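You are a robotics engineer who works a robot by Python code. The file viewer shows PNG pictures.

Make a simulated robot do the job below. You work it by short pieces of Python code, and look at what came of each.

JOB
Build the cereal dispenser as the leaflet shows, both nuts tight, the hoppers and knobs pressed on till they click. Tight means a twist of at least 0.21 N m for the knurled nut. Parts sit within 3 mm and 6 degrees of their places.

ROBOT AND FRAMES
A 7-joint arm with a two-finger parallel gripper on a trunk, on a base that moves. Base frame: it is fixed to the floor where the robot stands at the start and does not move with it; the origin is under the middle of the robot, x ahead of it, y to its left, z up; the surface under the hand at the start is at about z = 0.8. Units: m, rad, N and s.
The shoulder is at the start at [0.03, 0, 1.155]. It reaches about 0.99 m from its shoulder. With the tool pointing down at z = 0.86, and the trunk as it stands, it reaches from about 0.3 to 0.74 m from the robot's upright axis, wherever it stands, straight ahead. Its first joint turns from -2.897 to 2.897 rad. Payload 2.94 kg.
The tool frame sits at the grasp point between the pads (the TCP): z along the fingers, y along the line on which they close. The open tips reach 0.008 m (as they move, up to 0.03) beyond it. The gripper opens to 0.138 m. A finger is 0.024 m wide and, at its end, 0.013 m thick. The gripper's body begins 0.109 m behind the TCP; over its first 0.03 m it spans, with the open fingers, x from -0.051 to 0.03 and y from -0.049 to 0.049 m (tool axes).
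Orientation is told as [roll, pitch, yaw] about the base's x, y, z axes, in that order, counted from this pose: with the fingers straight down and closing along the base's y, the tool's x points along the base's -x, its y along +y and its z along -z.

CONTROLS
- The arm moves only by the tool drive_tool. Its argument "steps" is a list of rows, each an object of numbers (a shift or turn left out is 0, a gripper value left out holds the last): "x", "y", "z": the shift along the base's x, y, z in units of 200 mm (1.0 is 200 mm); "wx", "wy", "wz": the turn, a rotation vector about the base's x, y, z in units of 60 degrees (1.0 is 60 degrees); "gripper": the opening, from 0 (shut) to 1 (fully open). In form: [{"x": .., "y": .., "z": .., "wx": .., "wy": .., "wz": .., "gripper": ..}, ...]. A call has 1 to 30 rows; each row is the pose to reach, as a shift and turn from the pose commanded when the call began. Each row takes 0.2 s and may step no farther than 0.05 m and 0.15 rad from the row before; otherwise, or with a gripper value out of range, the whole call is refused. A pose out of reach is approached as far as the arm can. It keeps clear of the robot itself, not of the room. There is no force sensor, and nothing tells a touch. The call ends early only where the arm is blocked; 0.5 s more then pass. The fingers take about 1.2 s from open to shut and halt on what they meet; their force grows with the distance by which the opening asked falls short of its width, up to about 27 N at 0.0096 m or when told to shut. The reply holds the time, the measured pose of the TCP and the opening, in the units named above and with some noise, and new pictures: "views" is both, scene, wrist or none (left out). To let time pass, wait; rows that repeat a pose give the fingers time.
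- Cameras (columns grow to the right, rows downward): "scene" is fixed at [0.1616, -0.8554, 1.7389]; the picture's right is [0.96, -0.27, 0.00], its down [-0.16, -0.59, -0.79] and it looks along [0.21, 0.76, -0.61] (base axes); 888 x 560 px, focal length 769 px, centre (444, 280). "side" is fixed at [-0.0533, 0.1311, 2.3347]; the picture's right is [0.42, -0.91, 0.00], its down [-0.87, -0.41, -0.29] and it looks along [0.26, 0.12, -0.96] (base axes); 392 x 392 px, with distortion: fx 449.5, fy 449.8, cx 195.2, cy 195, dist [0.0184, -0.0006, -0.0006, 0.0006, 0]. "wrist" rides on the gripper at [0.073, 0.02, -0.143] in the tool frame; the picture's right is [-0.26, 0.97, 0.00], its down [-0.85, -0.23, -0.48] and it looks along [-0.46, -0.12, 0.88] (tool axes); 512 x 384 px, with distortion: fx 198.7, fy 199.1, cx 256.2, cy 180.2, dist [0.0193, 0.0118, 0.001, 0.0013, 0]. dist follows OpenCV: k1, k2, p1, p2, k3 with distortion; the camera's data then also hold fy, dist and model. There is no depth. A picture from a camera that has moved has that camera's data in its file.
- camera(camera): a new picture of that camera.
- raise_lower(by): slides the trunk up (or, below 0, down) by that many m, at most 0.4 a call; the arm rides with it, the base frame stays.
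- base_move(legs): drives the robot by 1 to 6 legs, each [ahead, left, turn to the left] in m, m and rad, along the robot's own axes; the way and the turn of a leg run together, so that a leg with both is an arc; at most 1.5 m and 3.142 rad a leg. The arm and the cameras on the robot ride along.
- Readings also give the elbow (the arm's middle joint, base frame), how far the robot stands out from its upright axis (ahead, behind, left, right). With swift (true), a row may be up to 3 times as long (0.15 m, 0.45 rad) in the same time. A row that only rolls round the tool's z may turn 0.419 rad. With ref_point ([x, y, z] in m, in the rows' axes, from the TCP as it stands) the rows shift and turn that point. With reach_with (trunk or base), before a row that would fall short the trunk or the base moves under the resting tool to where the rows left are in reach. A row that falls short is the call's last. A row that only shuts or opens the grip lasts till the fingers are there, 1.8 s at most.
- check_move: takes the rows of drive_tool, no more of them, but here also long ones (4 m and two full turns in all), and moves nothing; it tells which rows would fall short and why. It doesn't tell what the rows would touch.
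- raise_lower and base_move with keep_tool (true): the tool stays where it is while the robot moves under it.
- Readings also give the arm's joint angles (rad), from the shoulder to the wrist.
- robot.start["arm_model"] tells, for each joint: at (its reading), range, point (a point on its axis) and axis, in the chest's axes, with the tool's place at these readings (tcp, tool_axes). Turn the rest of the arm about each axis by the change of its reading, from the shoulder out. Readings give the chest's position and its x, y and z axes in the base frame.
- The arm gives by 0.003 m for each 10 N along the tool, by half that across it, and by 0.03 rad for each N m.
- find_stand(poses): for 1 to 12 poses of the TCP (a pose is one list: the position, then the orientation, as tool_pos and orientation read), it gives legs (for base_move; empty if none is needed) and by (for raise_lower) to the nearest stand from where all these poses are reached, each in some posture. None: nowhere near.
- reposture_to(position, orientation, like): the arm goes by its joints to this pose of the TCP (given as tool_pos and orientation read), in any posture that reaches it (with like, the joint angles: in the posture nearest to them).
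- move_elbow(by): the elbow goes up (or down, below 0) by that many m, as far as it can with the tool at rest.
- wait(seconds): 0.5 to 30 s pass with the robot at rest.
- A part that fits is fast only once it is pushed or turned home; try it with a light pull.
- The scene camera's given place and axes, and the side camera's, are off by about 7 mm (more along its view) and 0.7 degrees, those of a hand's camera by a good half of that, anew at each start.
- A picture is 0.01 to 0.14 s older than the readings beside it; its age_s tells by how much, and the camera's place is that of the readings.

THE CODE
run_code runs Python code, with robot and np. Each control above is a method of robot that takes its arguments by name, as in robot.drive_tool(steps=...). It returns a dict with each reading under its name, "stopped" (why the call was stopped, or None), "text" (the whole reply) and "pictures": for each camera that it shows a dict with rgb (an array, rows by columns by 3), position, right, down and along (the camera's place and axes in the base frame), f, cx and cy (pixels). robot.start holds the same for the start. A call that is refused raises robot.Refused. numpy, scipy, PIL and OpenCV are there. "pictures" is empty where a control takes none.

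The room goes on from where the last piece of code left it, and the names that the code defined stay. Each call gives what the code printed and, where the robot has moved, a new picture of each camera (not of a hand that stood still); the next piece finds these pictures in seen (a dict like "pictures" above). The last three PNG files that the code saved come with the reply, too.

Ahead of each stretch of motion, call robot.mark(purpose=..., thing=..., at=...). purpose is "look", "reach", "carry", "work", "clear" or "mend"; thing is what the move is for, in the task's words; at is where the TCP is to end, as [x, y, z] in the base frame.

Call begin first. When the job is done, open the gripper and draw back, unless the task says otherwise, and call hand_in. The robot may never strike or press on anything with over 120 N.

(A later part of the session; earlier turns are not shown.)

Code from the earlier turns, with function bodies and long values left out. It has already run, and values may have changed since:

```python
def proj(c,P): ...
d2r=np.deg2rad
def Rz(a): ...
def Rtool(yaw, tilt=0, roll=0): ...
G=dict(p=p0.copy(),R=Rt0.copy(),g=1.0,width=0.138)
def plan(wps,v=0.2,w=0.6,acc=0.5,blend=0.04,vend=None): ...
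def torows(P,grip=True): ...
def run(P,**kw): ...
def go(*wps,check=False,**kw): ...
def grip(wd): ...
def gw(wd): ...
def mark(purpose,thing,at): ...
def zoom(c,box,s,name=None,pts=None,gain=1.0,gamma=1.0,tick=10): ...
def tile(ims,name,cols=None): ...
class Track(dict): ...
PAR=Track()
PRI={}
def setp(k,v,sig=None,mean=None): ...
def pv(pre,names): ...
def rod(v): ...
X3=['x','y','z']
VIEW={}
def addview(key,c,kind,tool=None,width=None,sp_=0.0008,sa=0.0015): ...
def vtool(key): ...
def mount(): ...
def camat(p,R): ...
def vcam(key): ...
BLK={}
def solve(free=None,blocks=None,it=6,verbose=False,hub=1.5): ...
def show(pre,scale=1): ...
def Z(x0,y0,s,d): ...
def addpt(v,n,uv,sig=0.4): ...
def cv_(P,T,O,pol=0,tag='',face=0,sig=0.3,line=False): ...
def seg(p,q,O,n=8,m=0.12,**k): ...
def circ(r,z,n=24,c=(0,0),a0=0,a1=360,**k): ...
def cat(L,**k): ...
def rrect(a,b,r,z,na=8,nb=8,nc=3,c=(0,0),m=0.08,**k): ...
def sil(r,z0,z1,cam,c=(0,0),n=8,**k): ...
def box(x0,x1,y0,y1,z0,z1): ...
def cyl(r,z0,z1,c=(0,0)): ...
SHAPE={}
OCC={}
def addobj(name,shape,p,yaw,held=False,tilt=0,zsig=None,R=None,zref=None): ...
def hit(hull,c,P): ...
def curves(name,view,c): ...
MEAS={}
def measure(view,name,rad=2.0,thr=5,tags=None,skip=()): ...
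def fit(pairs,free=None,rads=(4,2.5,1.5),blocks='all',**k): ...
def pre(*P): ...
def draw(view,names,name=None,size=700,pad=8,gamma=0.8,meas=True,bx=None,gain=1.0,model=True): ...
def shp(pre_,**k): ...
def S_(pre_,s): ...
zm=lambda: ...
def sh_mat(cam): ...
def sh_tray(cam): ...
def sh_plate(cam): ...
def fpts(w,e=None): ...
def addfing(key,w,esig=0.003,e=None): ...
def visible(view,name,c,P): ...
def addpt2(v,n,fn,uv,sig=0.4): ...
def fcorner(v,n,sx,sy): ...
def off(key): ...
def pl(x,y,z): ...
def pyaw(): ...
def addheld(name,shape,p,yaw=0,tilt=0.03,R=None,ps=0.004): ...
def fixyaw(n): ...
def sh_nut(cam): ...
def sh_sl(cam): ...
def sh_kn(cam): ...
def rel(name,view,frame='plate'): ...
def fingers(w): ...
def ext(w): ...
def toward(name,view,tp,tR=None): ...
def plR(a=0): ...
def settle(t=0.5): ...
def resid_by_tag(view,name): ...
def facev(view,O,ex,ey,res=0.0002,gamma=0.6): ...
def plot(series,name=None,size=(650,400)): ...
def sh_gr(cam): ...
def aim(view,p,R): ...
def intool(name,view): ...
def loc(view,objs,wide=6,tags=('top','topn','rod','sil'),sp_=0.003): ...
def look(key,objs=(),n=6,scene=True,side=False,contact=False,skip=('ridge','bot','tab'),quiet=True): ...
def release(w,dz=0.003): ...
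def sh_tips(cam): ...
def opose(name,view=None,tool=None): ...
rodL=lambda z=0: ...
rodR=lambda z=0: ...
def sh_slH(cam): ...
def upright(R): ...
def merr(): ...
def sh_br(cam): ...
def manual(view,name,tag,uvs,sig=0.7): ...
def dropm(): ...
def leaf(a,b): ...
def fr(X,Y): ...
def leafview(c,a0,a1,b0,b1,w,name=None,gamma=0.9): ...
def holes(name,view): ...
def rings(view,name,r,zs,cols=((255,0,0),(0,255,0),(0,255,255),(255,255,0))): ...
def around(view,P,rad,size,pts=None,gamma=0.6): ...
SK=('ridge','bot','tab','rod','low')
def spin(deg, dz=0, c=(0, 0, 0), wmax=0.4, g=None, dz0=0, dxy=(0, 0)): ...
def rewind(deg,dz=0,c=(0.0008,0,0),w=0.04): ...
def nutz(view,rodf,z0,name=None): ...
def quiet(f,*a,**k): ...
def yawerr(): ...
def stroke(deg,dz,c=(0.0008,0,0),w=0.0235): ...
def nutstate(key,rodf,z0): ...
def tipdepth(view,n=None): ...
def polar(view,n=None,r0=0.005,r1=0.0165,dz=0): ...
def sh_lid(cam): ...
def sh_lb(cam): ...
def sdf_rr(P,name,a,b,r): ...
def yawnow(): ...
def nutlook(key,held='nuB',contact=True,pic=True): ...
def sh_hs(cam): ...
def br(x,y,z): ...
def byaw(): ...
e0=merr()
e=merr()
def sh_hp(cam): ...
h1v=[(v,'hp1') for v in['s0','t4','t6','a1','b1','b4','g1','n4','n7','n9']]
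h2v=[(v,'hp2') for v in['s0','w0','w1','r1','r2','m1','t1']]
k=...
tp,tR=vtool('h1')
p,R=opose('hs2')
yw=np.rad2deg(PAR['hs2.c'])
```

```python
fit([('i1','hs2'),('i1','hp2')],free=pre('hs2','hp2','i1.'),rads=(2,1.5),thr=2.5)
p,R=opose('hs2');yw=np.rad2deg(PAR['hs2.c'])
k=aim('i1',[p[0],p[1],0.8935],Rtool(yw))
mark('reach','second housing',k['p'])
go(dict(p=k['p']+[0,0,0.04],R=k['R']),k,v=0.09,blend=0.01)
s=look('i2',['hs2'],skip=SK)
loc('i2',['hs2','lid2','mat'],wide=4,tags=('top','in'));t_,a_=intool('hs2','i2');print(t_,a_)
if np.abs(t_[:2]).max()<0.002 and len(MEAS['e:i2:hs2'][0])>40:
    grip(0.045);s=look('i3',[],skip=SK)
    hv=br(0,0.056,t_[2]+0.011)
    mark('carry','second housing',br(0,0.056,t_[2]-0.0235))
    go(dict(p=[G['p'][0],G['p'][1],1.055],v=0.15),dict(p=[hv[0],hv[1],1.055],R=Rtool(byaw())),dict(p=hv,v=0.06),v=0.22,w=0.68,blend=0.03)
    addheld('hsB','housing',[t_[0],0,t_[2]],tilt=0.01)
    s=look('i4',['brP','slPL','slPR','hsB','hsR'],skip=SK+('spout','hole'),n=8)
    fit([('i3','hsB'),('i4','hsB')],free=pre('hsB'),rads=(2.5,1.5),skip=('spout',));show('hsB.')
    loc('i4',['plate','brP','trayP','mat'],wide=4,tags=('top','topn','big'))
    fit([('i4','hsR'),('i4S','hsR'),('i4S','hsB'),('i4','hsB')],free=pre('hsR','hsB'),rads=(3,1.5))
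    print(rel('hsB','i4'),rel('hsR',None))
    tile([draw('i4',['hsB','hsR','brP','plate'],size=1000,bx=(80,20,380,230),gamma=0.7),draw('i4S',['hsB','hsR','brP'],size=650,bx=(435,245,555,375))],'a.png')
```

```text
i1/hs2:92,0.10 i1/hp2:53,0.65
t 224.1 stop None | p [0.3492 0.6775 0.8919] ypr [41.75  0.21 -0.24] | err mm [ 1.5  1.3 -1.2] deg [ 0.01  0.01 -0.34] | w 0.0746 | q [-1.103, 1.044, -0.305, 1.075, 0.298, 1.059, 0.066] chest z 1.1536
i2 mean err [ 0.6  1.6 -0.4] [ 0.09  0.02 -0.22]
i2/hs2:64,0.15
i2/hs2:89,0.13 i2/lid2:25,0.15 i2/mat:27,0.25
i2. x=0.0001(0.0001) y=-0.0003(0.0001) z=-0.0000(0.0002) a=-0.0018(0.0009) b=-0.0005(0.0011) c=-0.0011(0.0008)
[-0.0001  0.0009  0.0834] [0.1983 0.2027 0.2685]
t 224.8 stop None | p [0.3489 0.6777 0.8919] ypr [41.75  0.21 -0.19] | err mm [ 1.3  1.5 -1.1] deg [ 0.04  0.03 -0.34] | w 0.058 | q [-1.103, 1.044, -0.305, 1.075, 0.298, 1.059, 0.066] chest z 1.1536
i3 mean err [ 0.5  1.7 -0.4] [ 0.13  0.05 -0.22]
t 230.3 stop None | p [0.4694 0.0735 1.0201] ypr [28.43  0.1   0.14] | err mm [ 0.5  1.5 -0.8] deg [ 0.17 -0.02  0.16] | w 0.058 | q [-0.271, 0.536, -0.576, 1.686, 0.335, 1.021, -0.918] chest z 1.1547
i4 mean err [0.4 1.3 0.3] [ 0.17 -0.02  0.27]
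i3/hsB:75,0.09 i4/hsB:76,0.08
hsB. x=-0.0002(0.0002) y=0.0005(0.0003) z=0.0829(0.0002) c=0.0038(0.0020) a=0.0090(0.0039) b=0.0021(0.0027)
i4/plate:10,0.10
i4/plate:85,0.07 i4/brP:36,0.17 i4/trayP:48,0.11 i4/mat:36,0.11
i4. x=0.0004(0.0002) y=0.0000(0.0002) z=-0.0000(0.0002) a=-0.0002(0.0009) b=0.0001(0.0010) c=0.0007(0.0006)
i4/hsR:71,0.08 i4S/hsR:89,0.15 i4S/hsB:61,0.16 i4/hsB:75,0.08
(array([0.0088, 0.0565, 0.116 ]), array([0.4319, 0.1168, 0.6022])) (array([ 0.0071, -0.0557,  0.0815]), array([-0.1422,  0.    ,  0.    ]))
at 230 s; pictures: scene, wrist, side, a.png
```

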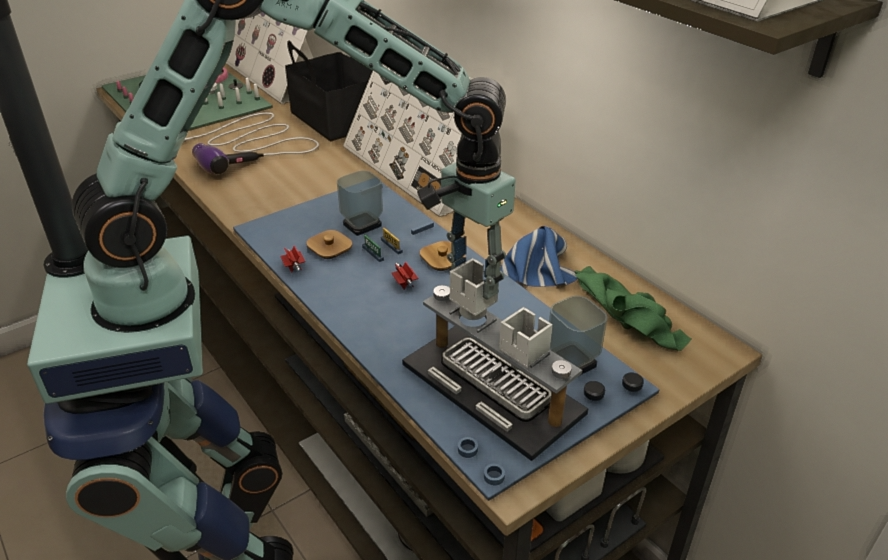

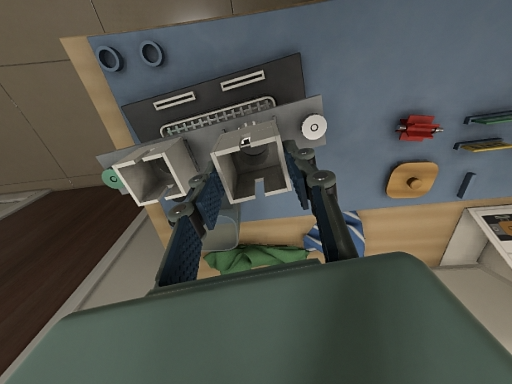

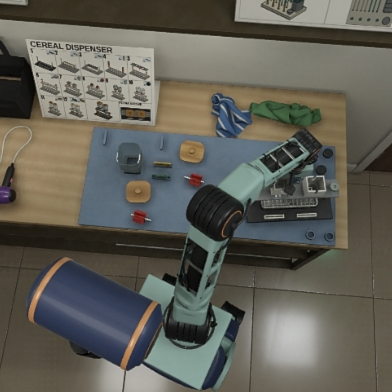

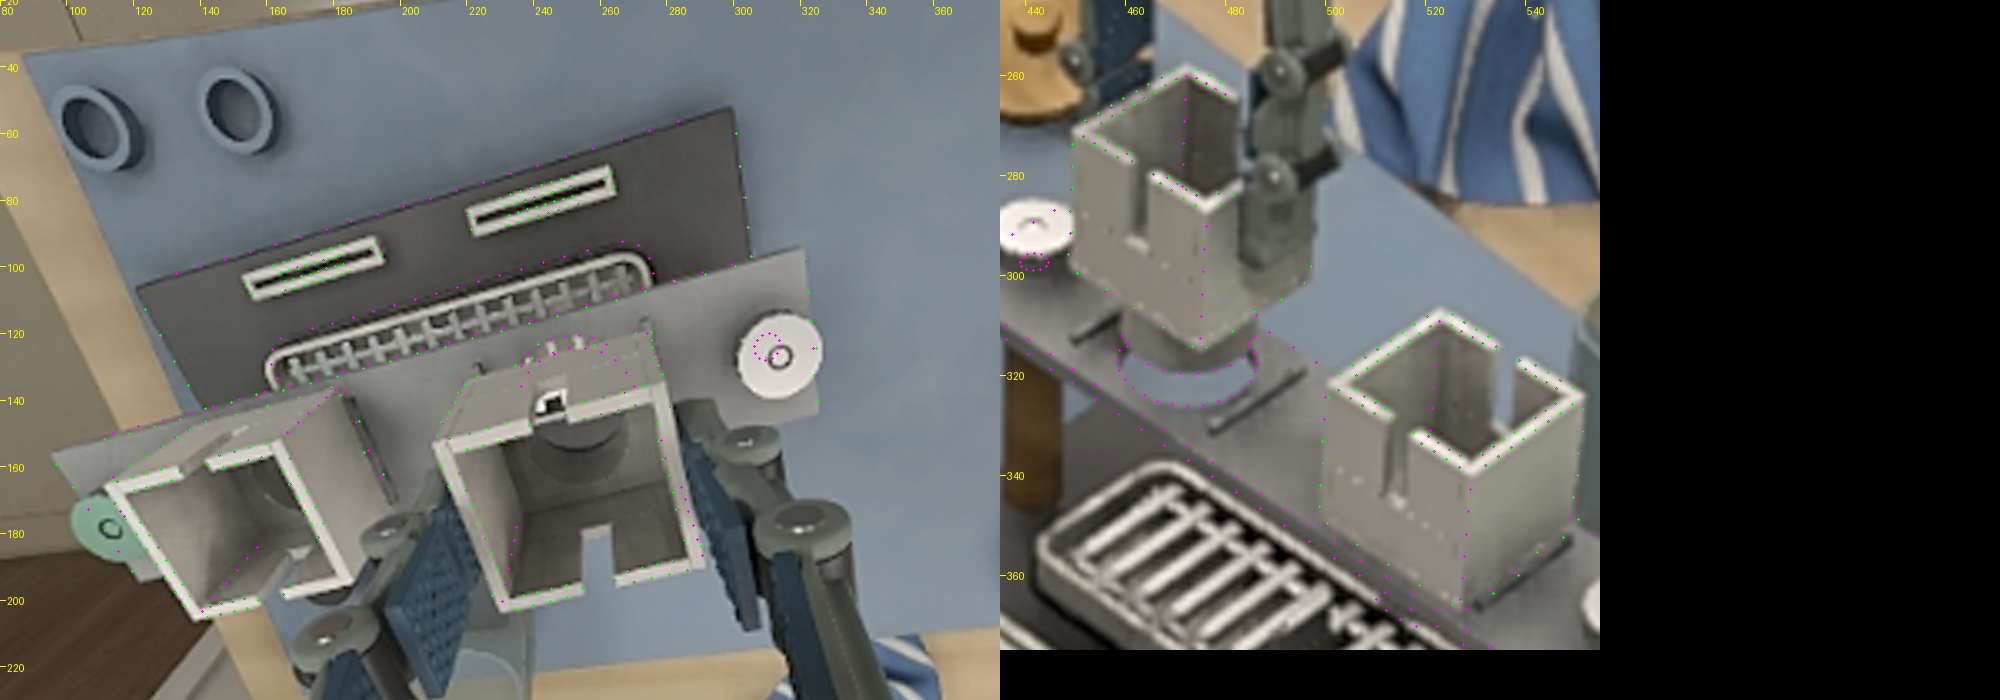

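```python
shp('HS',t2=(0.003,0.0005))
def sh_hs(cam):
    a,b,h,t,t2,sw,sw2,sd,sd2,zb,sr=S_('HS','a b h t t2 sw sw2 sd sd2 zb sr');O=[];I=[];Sl=[]
    for s,w_,d_ in((1,sw,sd),(-1,sw2,sd2)):
        O+=[seg((-a,s*b,h),(a,s*b,h),(0,s,0),8)];I+=[seg((-a+t,s*(b-t2),h),(a-t,s*(b-t2),h),(0,s,0),8)]
        for u in(1,-1):
            O+=[seg((s*a,u*w_,h),(s*a,u*b,h),(s,0,0),4,0.2)];I+=[seg((s*(a-t),u*w_,h),(s*(a-t),u*(b-t2),h),(s,0,0),4,0.2)]
            Sl+=[seg((s*a,u*w_,h),(s*(a-t),u*w_,h),(0,-u,0),1,0.5)]
    L=[cat(O,pol=1,tag='top'),cat(I,pol=-1,tag='in'),cat(Sl,pol=1,tag='slotw',sig=0.5)]
    fx=[cam[0]>a,cam[0]<-a];fy=[cam[1]>b,cam[1]<-b]
    for i,s in enumerate((1,-1)):
        for j,u in enumerate((1,-1)):
            L.append(seg((s*a,u*b,zb),(s*a,u*b,h),(0,u,0) if fx[i] else (s,0,0),6,0.1,tag='vert' if fx[i]!=fy[j] else 'bot',sig=0.5))
    L.append(rrect(a,b,0,zb,5,5,0,m=0.06,face=1,pol=0,tag='under',sig=0.7));L.append(circ(sr,0,24,face=1,tag='spout',sig=1.0))
    return L
SHAPE['housing']=sh_hs
PRI['hsB.a']=(0,0.002);PRI['hsB.c']=(0,0.002)
solve(pre('hs','HS'));show('HS.');show('hsB.');print(rel('hsB','i4'))
k=toward('hsB','i4',br(0,0.056,-0.0235),Rz(byaw()));e0=merr()
mark('carry','second housing',k['p'])
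go(dict(p=k['p']+[0,0,0.028],R=k['R']),dict(p=k['p']+[0,0,0.013]),v=0.035,blend=0.002)
e=merr();print(e0,e)
if e[2]-e0[2]<2:
    go(k,v=0.03)
s=look('i5',['brP','slPL','slPR','hsB','hsR'],skip=SK+('spout','hole'),contact=True)
loc('i5',['plate','brP','trayP','mat','hsR'],wide=4,tags=('top','topn','big'))
addheld('hsB2','housing',pv('hsB.',X3),tilt=0.01);VIEW['i5']['objs']=VIEW['i5S']['objs']=['hsB2','hsR'];fit([('i5','hsB2'),('i5S','hsB2')],free=pre('hsB2'),rads=(2.5,1.5));print(rel('hsB2','i5'))
```

```text
HS. a=0.0260(0.0000) b=0.0289(0.0000) h=0.0790(0.0000) t=0.0040(0.0000) sw=0.0045(0.0001) sw2=0.0044(0.0001) sd=0.0294(0.0030) sd2=0.0294(0.0030) zb=0.0239(0.0002) sr=0.0217(0.0002) t2=0.0039(0.0000)
hsB. x=-0.0001(0.0002) y=0.0000(0.0001) z=0.0828(0.0001) c=0.0011(0.0013) a=0.0019(0.0017) b=0.0034(0.0023)
(array([0.0088, 0.056 , 0.1161]), array([0.2716, 0.1073, 0.2368]))
t 231.3 stop None | p [0.4702 0.0723 0.9986] ypr [27.96  0.03  0.04] | err mm [ 2.2  1.  -0. ] deg [0.2  0.2  0.06] | w 0.058 | q [-0.257, 0.564, -0.56, 1.709, 0.354, 0.97, -0.927] chest z 1.1547
[0.4421 1.2503 0.2854] [2.0218 0.8002 0.7003]
t 232.4 stop None | p [0.4695 0.0719 0.9859] ypr [28.05  0.12  0.11] | err mm [1.5 0.5 0.3] deg [0.31 0.15 0.14] | w 0.058 | q [-0.246, 0.581, -0.548, 1.721, 0.365, 0.944, -0.937] chest z 1.1547
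i5 mean err [0.9 0.2 1.5] [0.37 0.23 0.2 ]
i5/plate:10,0.06
i5/plate:86,0.09 i5/brP:32,0.19 i5/trayP:48,0.10 i5/mat:33,0.13 i5/hsR:70,0.09
i5. x=-0.0003(0.0001) y=-0.0005(0.0001) z=-0.0001(0.0001) a=-0.0005(0.0005) b=-0.0014(0.0006) c=-0.0005(0.0006)
i5/hsB2:73,0.09 i5S/hsB2:59,0.18
(array([0.0071, 0.0554, 0.0824]), array([-0.0528,  0.1581,  0.5543]))
at 232 s; pictures: scene, wrist, side
```

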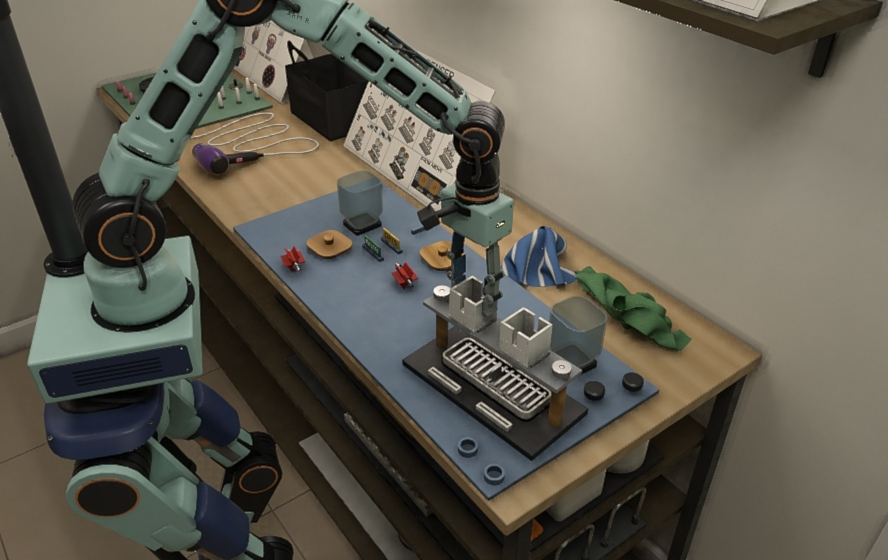

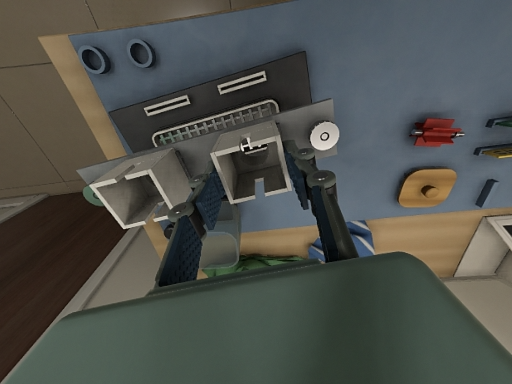

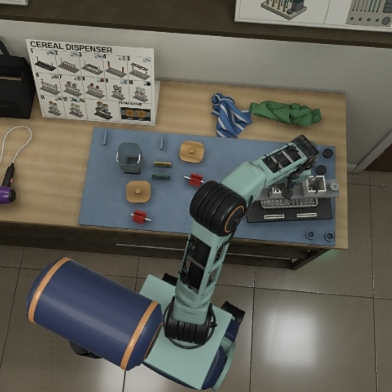

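```python
shp('WH',R=0.024,L=0.02,t=(0.001,0.0004),ar=(0.004,0.0005),xl=0.046,xs=0.034,xc=0.031,cr=(0.006,0.001),cw=(0.0015,0.0005))
def circx(r,x,n=12,**k):
    a=2*np.pi*(np.arange(n)+.5)/n;O=np.c_[0*a,np.cos(a),np.sin(a)];return cv_(O*r+[x,0,0],np.c_[0*a,-np.sin(a),np.cos(a)],O,**k)
def silx(r,x0,x1,cam,n=5,**k):
    D=np.hypot(cam[1],cam[2]);a=np.arctan2(cam[2],cam[1]);b=np.arccos(min(r/D,.999));L=[]
    for s in(1,-1):
        O=np.array([0,np.cos(a+s*b),np.sin(a+s*b)]);L.append(seg(O*r+[x0,0,0],O*r+[x1,0,0],O,n,0.1))
    return cat(L,**k)
def mkwheel(name):
    def sh(cam):
        R,Lh,t,ar,xl,xs,xc,cr,cw=S_('WH','R L t ar xl xs xc cr cw');ph=PAR[name+'.ph'];L=[]
        D=np.hypot(cam[1],cam[2]);ca=np.arctan2(cam[2],cam[1]);v=np.array([0,np.cos(ca),np.sin(ca)]);w=np.array([0,-np.sin(ca),np.cos(ca)])
        E=[np.array([0,np.cos(ph+i*np.pi/3),np.sin(ph+i*np.pi/3)]) for i in range(6)];lat=[(e@w)*R/(D-R*(e@v)) for e in E]
        for i,e in enumerate(E):
            nn=np.array([0,-e[2],e[1]]);sg=np.sign(lat[i]);out=i in(np.argmax(lat),np.argmin(lat));o=nn*np.sign(nn@w)*sg*t
            L.append(seg(e*R+o+[-Lh,0,0],e*R+o+[Lh,0,0],w*sg,7,0.1,tag='tip' if out else 'bot',sig=0.4))
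            for s in(1,-1):L.append(seg(e*R*.62+[s*Lh,0,0],e*R+[s*Lh,0,0],(s,0,0),3,0.15,tag='pend' if (e@v>0.1 and s*cam[0]<Lh+0.02) else 'bot',sig=0.5))
        L+=[silx(ar,-xl,-xc-cw,cam,4,tag='ax',sig=0.8),silx(ar,Lh+0.003,xs,cam,4,tag='ax',sig=0.8)]
        for s,x in((-1,-xl),(1,xs)):
            far=s*(cam[0]-x)>0;c_=circx(ar-0.0003,x,10,tag='aend',sig=0.6,face=-1 if far else 1);L.append(c_)
        L.append(circx(cr,-xc,10,tag='collar',sig=1e3))
        return L
    SHAPE[name]=sh;OCC[name]=lambda s:[]
def addwheel(name,p,yaw,ph=0,**k):
    mkwheel(name);setp(name+'.ph',d2r(ph),0.3);addobj(name,name,p,yaw,**k)
addwheel('wh1',(0.420,0.342,0.83),-83,0);addwheel('wh2',(0.2125,0.4625,0.83),96,0)
wv=[('m1','wh1'),('i5','wh1'),('h1','wh1'),('w0','wh1'),('l1','wh1'),('s0','wh1'),('t1','wh2'),('t2','wh2'),('w1','wh2'),('s0','wh2')]
tile([draw(v,[o],size=330,pad=5) for v,o in wv],'a.png',5)
```

```text
at 232 s; pictures: a.png
```

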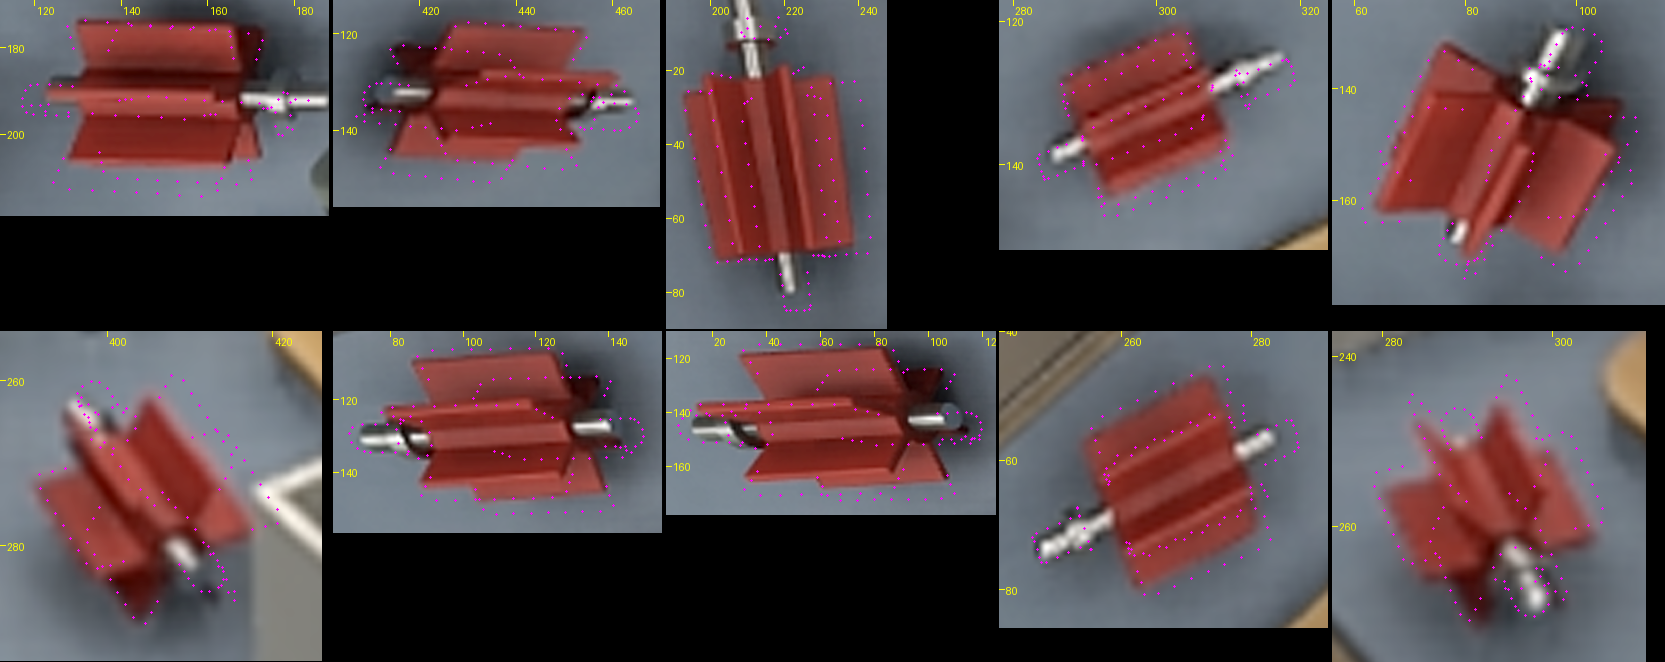

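```python
shp('WH',R=0.022,xs=0.031,xl=0.045,xc=0.03)
setp('wh1.x',0.418,.02);setp('wh1.z',0.829,.003);setp('wh2.z',0.829,.003)
fit(wv,free=pre('wh','WH'),rads=(3,2.5,2,1.5),tags=('tip','pend'))
fit(wv,free=pre('wh','WH'),rads=(2,1.5),tags=('tip','pend','ax','aend'),thr=4)
for k in['wh1.','wh2.','WH.']:show(k)
tile([draw(v,[o],size=520,pad=5,gamma=0.7) for v,o in[('m1','wh1'),('i5','wh1'),('h1','wh1'),('t1','wh2'),('t2','wh2'),('l1','wh1')]],'a.png',3)
```

```text
m1/wh1:23,0.36 i5/wh1:22,0.23 h1/wh1:32,0.26 w0/wh1:32,0.19 l1/wh1:23,0.31 s0/wh1:23,0.38 t1/wh2:23,0.15 t2/wh2:23,0.16 w1/wh2:26,0.21 s0/wh2:23,0.13
m1/wh1:40,0.41 i5/wh1:48,0.39 h1/wh1:45,0.27 w0/wh1:55,0.34 l1/wh1:47,0.36 s0/wh1:49,0.35 t1/wh2:47,0.26 t2/wh2:48,0.33 w1/wh2:52,0.28 s0/wh2:44,0.20
wh1. ph=0.0073(0.0074) x=0.4165(0.0001) y=0.3429(0.0001) z=0.8280(0.0001) c=-1.4082(0.0032) a=0.0000(0.0000) b=0.0000(0.0000)
wh2. ph=-0.0144(0.0072) x=0.2113(0.0001) y=0.4592(0.0002) z=0.8285(0.0002) c=1.7184(0.0031) a=0.0000(0.0000) b=0.0000(0.0000)
WH. R=0.0209(0.0001) L=0.0201(0.0001) t=0.0003(0.0003) ar=0.0036(0.0001) xl=0.0419(0.0003) xs=0.0307(0.0002) xc=0.0300(0.0030) cr=0.0060(0.0010) cw=0.0015(0.0005)
at 232 s; pictures: a.png
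```

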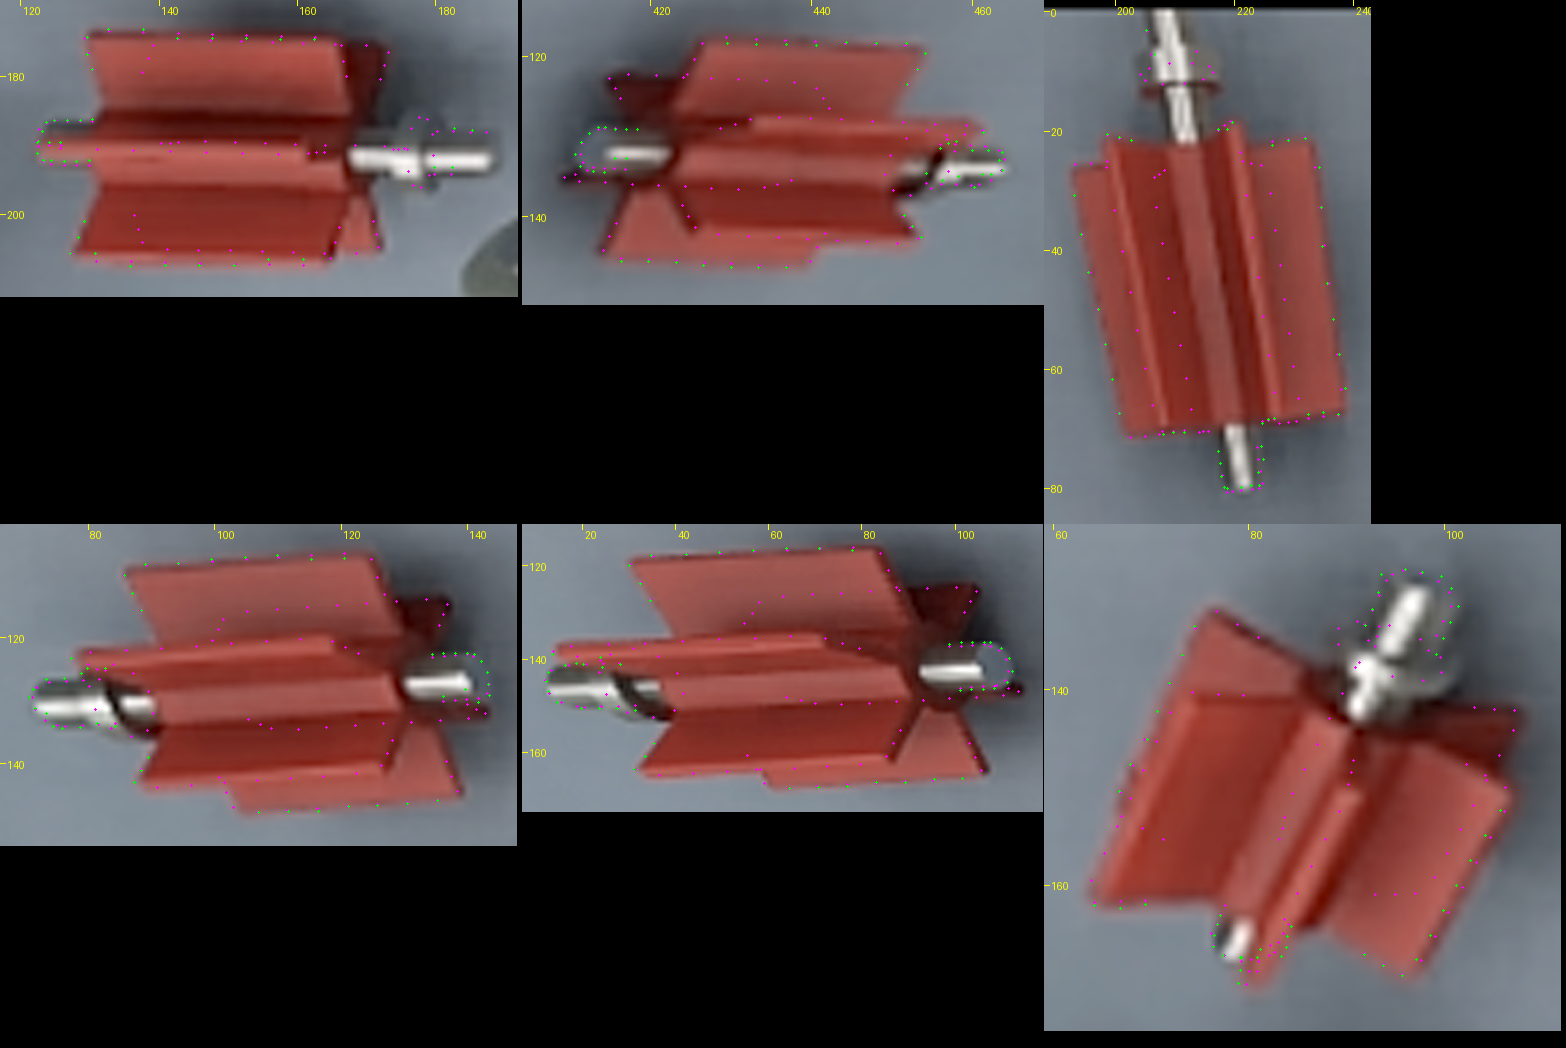

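```python
setp('WH.xc',0.0295,0)
addobj('hsL','housing',opose('hsB2','i5')[0]-[0,0,0.0005],pyaw())
mark('clear','second housing',G['p']+[0,0,0.05])
release(0.075,0.001)
def whgrip(n):
    p,R=opose(n);return p+R@[(PAR['WH.xs']-PAR['WH.xl'])/2,0,0]
p=whgrip('wh1');yw=np.rad2deg(PAR['wh1.c'])+90
mark('reach','first paddle wheel',[p[0],p[1],0.8455])
go(dict(p=G['p']+[0,0,0.045]),dict(p=[p[0],p[1],0.99],R=Rtool(yw),g=gw(0.1)),dict(p=[p[0],p[1],0.885]),v=0.2,blend=0.03)
s=look('p1',['brP','hsL'],skip=SK+('spout','hole','collar'),n=8)
loc('p1',['lid1','wh1','lid2','plate'],wide=4,tags=('top',));print(intool('wh1','p1'))
fit([('p1','wh1'),('p1','lid1')],free=pre('wh1','WH','p1.'),rads=(2,1.5),thr=4);show('WH.');print(intool('wh1','p1'))
fit([('p1S','hsL')],free=lambda k:k in('hsL.z','hsL.c'),rads=(2,1.5));print(rel('hsL',None))
draw('p1',['wh1'],'a.png',size=900,pad=12,gamma=0.7)
```

```text
t 233.1 stop None | p [0.4702 0.0722 0.9883] ypr [28.1   0.05 -0.3 ] | err mm [2.2 0.8 1.6] deg [-0.09  0.03  0.19] | w 0.0748 | q [-0.255, 0.576, -0.552, 1.724, 0.36, 0.937, -0.93] chest z 1.1547
t 236.1 stop None | p [0.4147 0.3473 0.8856] ypr [ 9.16 -0.14 -0.13] | err mm [-0.9 -1.1  0.6] deg [-0.15  0.12 -0.16] | w 0.0993 | q [-0.789, 0.719, -0.485, 1.841, 0.492, 0.703, -0.14] chest z 1.1551
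p1 mean err [-0.8 -1.3  1.1] [-0.12  0.04 -0.01]
p1/lid1:17,0.06
p1/lid1:42,0.14 p1/wh1:55,0.34 p1/lid2:16,0.15 p1/plate:30,0.08
p1. x=-0.0009(0.0001) y=-0.0005(0.0001) z=-0.0001(0.0001) a=-0.0019(0.0010) b=-0.0003(0.0010) c=0.0001(0.0004)
(array([-0.0015, -0.0045,  0.0574]), array([-89.9953,   0.218 ,   0.0539]))
p1/wh1:56,0.33 p1/lid1:42,0.13
WH. R=0.0209(0.0001) L=0.0201(0.0001) t=0.0003(0.0003) ar=0.0036(0.0001) xl=0.0420(0.0002) xs=0.0305(0.0002) xc=0.0295(0.0030) cr=0.0060(0.0010) cw=0.0015(0.0005)
(array([-0.0016, -0.0045,  0.0574]), array([-89.8317,   0.2141,   0.0638]))
p1S/hsL:90,0.30
(array([0.0071, 0.0554, 0.0816]), array([-0.1013,  0.    ,  0.    ]))
at 236 s; pictures: scene, wrist, side, a.png
```

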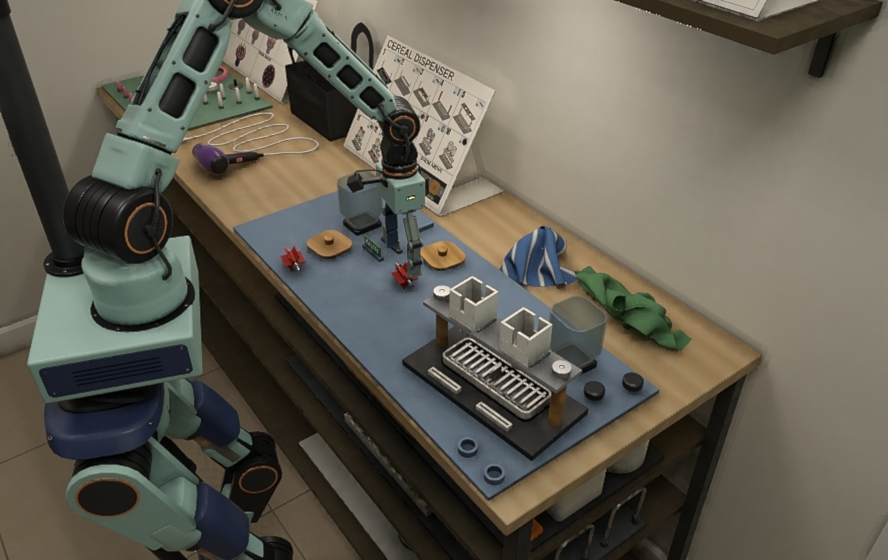

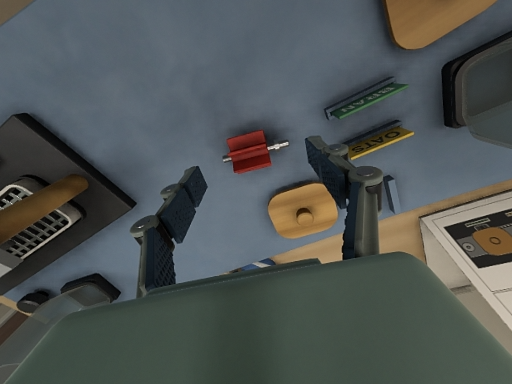

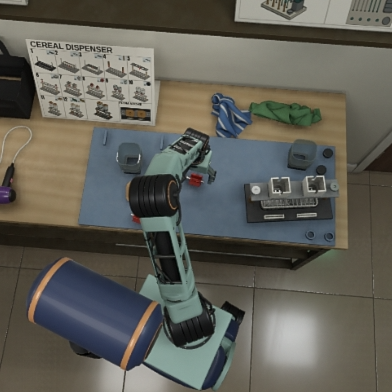

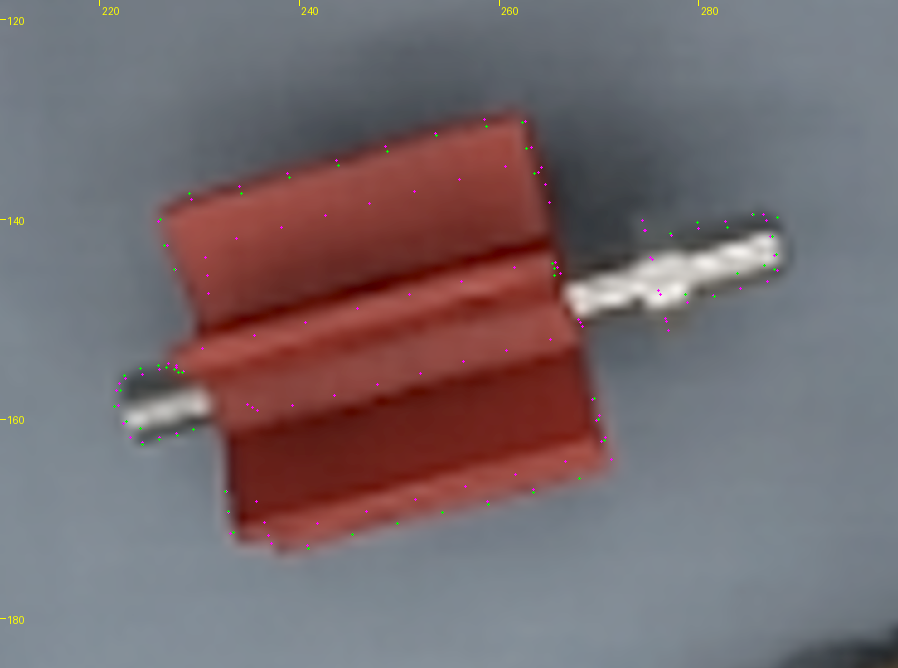

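```python
p=whgrip('wh1');yw=np.rad2deg(PAR['wh1.c'])+90
k=aim('p1',[p[0],p[1],p[2]-0.011+0.0275],Rtool(yw))
mark('reach','first paddle wheel',k['p'])
go(dict(g=gw(0.09),**k),v=0.08)
s=look('p2',[],skip=SK+('spout','hole','collar'))
loc('p2',['wh1','lid1','plate'],wide=3,tags=('tip','pend'));t_,a_=intool('wh1','p2');print(t_,a_)
def hs(n,x,y,z):
    p,R=opose(n);return p+R@np.array([x,y,z])
SKH=SK+('spout','hole','collar')
if abs(t_[0])<0.002 and abs(t_[1]+0.0057)<0.0025 and len(MEAS['e:p2:wh1'][0])>30:
    grip(0.058);s=look('p3',[],skip=SKH)
    hv=hs('hsR',-0.0057,0,0.079+0.021+0.006+t_[2])+[-0.001,0,0]
    mark('carry','first paddle wheel',hs('hsR',-0.0057,0,0.0535+t_[2]))
    go(dict(p=[G['p'][0],G['p'][1],1.055],R=Rtool(yw+35)),dict(p=[hv[0],hv[1],1.055],R=Rtool(pyaw()+90)),dict(p=hv,v=0.06),v=0.18,w=0.68,blend=0.025)
    mkwheel('whH');setp('whH.ph',0,0.3);addheld('whH','whH',[t_[0],-0.0057,t_[2]],yaw=-90,tilt=0);PRI['whH.b']=(0,0.01);PRI['whH.c']=(d2r(-90),0.01)
    s=look('p4',['brP','slPL','slPR','hsL','hsR'],skip=SKH,n=8)
    fit([('p3','whH'),('p4','whH')],free=pre('whH'),rads=(2.5,1.5),tags=('tip','pend'));show('whH.')
```

```text
t 237.7 stop None | p [0.4177 0.3501 0.8431] ypr [ 9.28 -0.07  0.1 ] | err mm [ 0.8  0.5 -1.1] deg [-0.13  0.12 -0.21] | w 0.0903 | q [-0.744, 0.803, -0.426, 1.824, 0.532, 0.63, -0.171] chest z 1.1551
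p2 mean err [0.9 0.2 0.3] [-0.11  0.09 -0.09]
p2/wh1:32,0.26
p2/wh1:52,0.32 p2/lid1:29,0.19 p2/plate:21,0.05
p2. x=-0.0002(0.0002) y=-0.0002(0.0001) z=0.0006(0.0003) a=0.0003(0.0011) b=-0.0002(0.0013) c=0.0005(0.0006)
[ 0.0017 -0.0065  0.0168] [-89.9416  -0.1404   0.0244]
t 238.5 stop None | p [0.4176 0.3502 0.8432] ypr [ 9.28 -0.08  0.12] | err mm [ 0.7  0.6 -1. ] deg [-0.12  0.13 -0.2 ] | w 0.0726 | q [-0.744, 0.803, -0.426, 1.824, 0.534, 0.63, -0.171] chest z 1.1551
p3 mean err [0.8 0.3 0.3] [-0.08  0.09 -0.12]
t 243.2 stop None | p [ 0.5168 -0.0273  1.0261] ypr [118.15  -0.23  -0.03] | err mm [ 1.7  1.6 -0.4] deg [-0.19 -0.13 -0.23] | w 0.0726 | q [0.126, 0.663, -0.305, 1.381, 0.206, 1.129, -2.522] chest z 1.1564
p4 mean err [0.5 0.5 0.9] [-0.08 -0.08 -0.2 ]
p3/whH:32,0.16 p4/whH:32,0.20
whH. ph=-0.0063(0.0140) x=0.0019(0.0003) y=-0.0064(0.0001) z=0.0159(0.0006) c=-1.5687(0.0050) a=0.0000(0.0000) b=0.0000(0.0100)
at 243 s; pictures: scene, wrist, side
```

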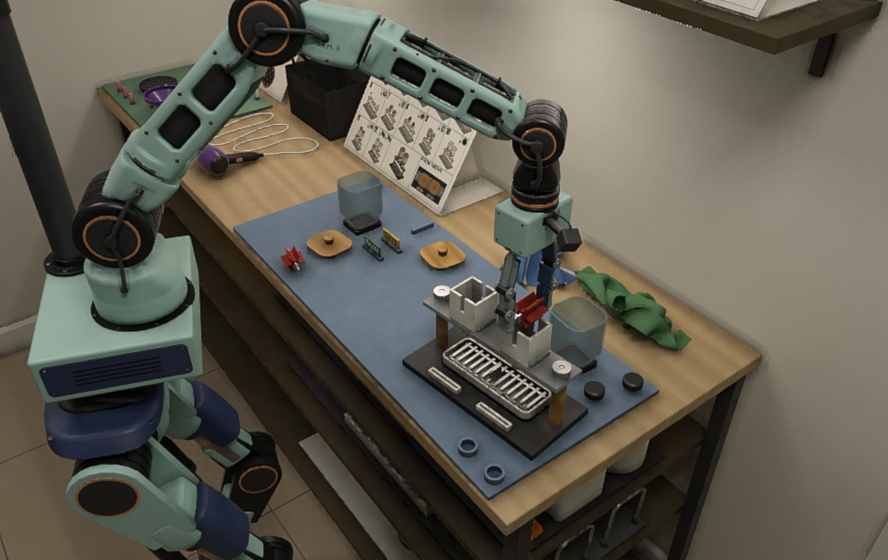

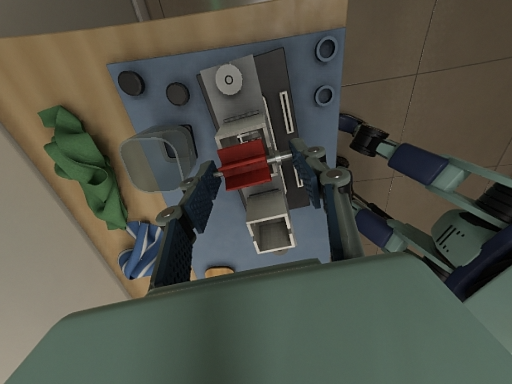

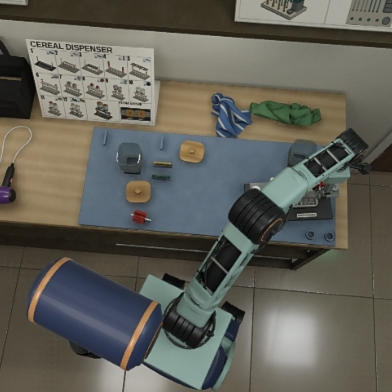

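```python
OCC['whH']=lambda s:[] if s else [box(-.02,.02,-.021,.021,-.018,.018),box(-.042,.031,-.004,.004,-.004,.004)]
VIEW['p4']['objs']=VIEW['p4S']['objs']=['brP','hsL','hsR','whH']
addobj('nuPL','nut',rodL(0.1055),0);fixyaw('nuPL')
loc('p4',['plate','hsL','hsR','brP','kn1','kn2','nuPR'],wide=4,tags=('top','topn'))
PRI['whH.z']=(0.0168,0.0005)
fit([('p4','hsL'),('p4','hsR'),('p4S','hsL'),('p4S','hsR')],free=pre('hsL','hsR','p4.'),rads=(1.5,))
fit([('p4','whH'),('p4S','whH')],free=pre('whH'),rads=(2,1.5),tags=('tip','pend'));show('whH.')
print(rel('hsL',None),rel('hsR',None),rel('whH','p4'))
tile([draw('p4',['whH','hsR','hsL','brP','plate','nuPR'],size=950,bx=(180,50,330,260),gamma=0.7),draw('p4S',['whH','hsR'],size=800,bx=(490,275,570,370))],'a.png')
```

```text
p4/plate:24,0.14
p4/plate:72,0.19 p4/hsL:85,0.16 p4/hsR:46,0.23 p4/brP:11,0.33 p4/kn1:21,0.23 p4/kn2:21,0.32 p4/nuPR:24,0.25
p4. x=0.0004(0.0001) y=-0.0010(0.0001) z=0.0002(0.0001) a=0.0005(0.0006) b=0.0003(0.0005) c=0.0034(0.0005)
p4/hsL:85,0.08 p4/hsR:46,0.15 p4S/hsL:77,0.15 p4S/hsR:45,0.23
p4/whH:31,0.33 p4S/whH:22,0.49
whH. ph=0.0068(0.0130) x=0.0016(0.0002) y=-0.0067(0.0001) z=0.0169(0.0003) c=-1.5649(0.0048) a=0.0000(0.0000) b=-0.0000(0.0100)
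(array([0.0079, 0.0553, 0.0812]), array([-0.1561,  0.    ,  0.    ])) (array([ 0.0071, -0.0558,  0.0815]), array([-0.1521,  0.    ,  0.    ])) (array([ 0.0078, -0.0578,  0.1876]), array([ 0.1805,  0.0448, -0.0791]))
at 243 s; pictures: a.png
```

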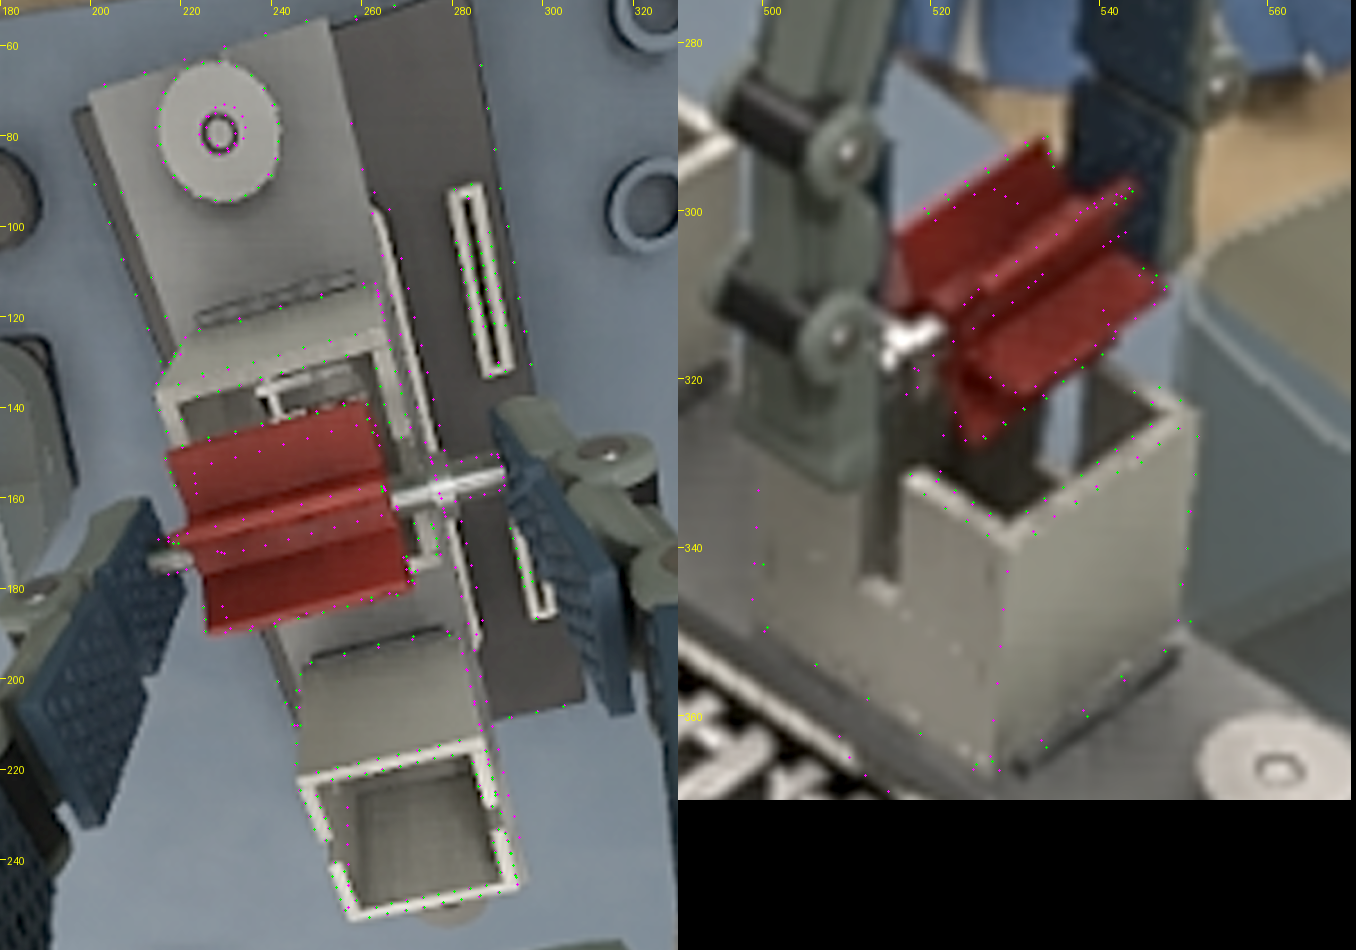

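```python
def wheel_in(held,view,hsn,tag):
    k=toward(held,view,hs(hsn,0,0,0.0535),opose(hsn)[1]);e0=merr()
    go(dict(p=k['p']+[0,0,0.047],R=k['R']),dict(p=k['p']+[0,0,0.018]),v=0.035,blend=0.002)
    e=merr();print(e0,e)
    n=held+'2';mkwheel(n);OCC[n]=OCC['whH'];setp(n+'.ph',PAR[held+'.ph'],0.3);addheld(n,n,pv(held+'.',X3),yaw=np.rad2deg(PAR[held+'.c']),tilt=0);PRI[n+'.b']=(0,0.03)
    s=look(tag+'5',['brP','hsL','hsR',n],skip=SKH,contact=True)
    fit([(tag+'5',n)],free=pre(n),rads=(2.5,1.5),tags=('tip','pend'));show(n+'.')
    if e[2]-e0[2]<2 and np.abs(pv(n+'.',X3)-pv(held+'.',X3)).max()<0.002:
        go(k,v=0.03)
        s=look(tag+'6',['brP','hsL','hsR',n],skip=SKH,contact=True);BLK.pop('e:%s5:%s'%(tag,n))
        loc(tag+'6',['plate','hsL','hsR','brP','kn1','kn2','nuPR','nuPL'],wide=3,tags=('top','topn'))
        fit([(tag+'6',n),(tag+'6S',n)],free=pre(n),rads=(2.5,1.5),tags=('tip','pend'));show(n+'.');print(rel(n,tag+'6'))
mark('carry','first paddle wheel',hs('hsR',-0.0067,0,0.0535+0.017))
wheel_in('whH','p4','hsR','p')
```

```text
t 244.7 stop None | p [ 0.5138 -0.0253  0.9913] ypr [118.17  -0.15  -0.04] | err mm [ 0.3  2.1 -0.5] deg [-0.21 -0.1   0.12] | w 0.0726 | q [0.131, 0.696, -0.288, 1.426, 0.211, 1.049, -2.524] chest z 1.1564
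[0.5069 0.4831 0.9486] [-0.0628  1.3166  0.9468]
p5 mean err [-0.1  1.3  0.9] [-0.17 -0.08  0.13]
p5/whH2:15,0.10
whH2. ph=-0.0289(0.0813) x=0.0014(0.0012) y=-0.0068(0.0003) z=0.0173(0.0014) c=-1.5713(0.0444) a=0.0000(0.0000) b=0.0004(0.0299)
t 245.7 stop None | p [ 0.5147 -0.0251  0.9739] ypr [118.23   0.09  -0.01] | err mm [1.1 2.3 0.1] deg [-0.    0.04  0.18] | w 0.0726 | q [0.136, 0.719, -0.279, 1.438, 0.215, 1.014, -2.527] chest z 1.1564
p6 mean err [1.5 1.3 1.8] [-0.09 -0.03  0.16]
p6/plate:22,0.11
p6/plate:63,0.18 p6/hsL:42,0.17 p6/hsR:85,0.13 p6/brP:12,0.41 p6/kn1:20,0.13 p6/kn2:20,0.10 p6/nuPR:24,0.37
p6. x=-0.0003(0.0000) y=-0.0014(0.0001) z=-0.0010(0.0001) a=-0.0019(0.0005) b=0.0011(0.0004) c=-0.0004(0.0005)
Traceback (most recent call last):
  File "code94", line 15, in <module>
    wheel_in('whH','p4','hsR','p')
    ~~~~~~~~^^^^^^^^^^^^^^^^^^^^^^
  File "code94", line 13, in wheel_in
    fit([(tag+'6',n),(tag+'6S',n)],free=pre(n),rads=(2.5,1.5),tags=('tip','pend'));show(n+'.');print(rel(n,tag+'6'))
    ~~~^^^^^^^^^^^^^^^^^^^^^^^^^^^^^^^^^^^^^^^^^^^^^^^^^^^^^^^^^^^^^^^^^^^^^^^^^^^
  File "code11", line 100, in fit
    solve(free,None if blocks=='all' else ['e:%s:%s'%p for p in pairs if 'e:%s:%s'%p in BLK],it=4,hub=1.5 if rad<2 else 3)
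    ~~~~~^^^^^^^^^^^^^^^^^^^^^^^^^^^^^^^^^^^^^^^^^^^^^^^^^^^^^^^^^^^^^^^^^^^^^^^^^^^^^^^^^^^^^^^^^^^^^^^^^^^^^^^^^^^^^^^^^
  File "code10", line 60, in solve
    if np.abs(d).max()<2e-6:break
       ~~~~~~~~~~~~~^^
ValueError: zero-size array to reduction operation maximum which has no identity
at 246 s; pictures: scene, wrist, side
```

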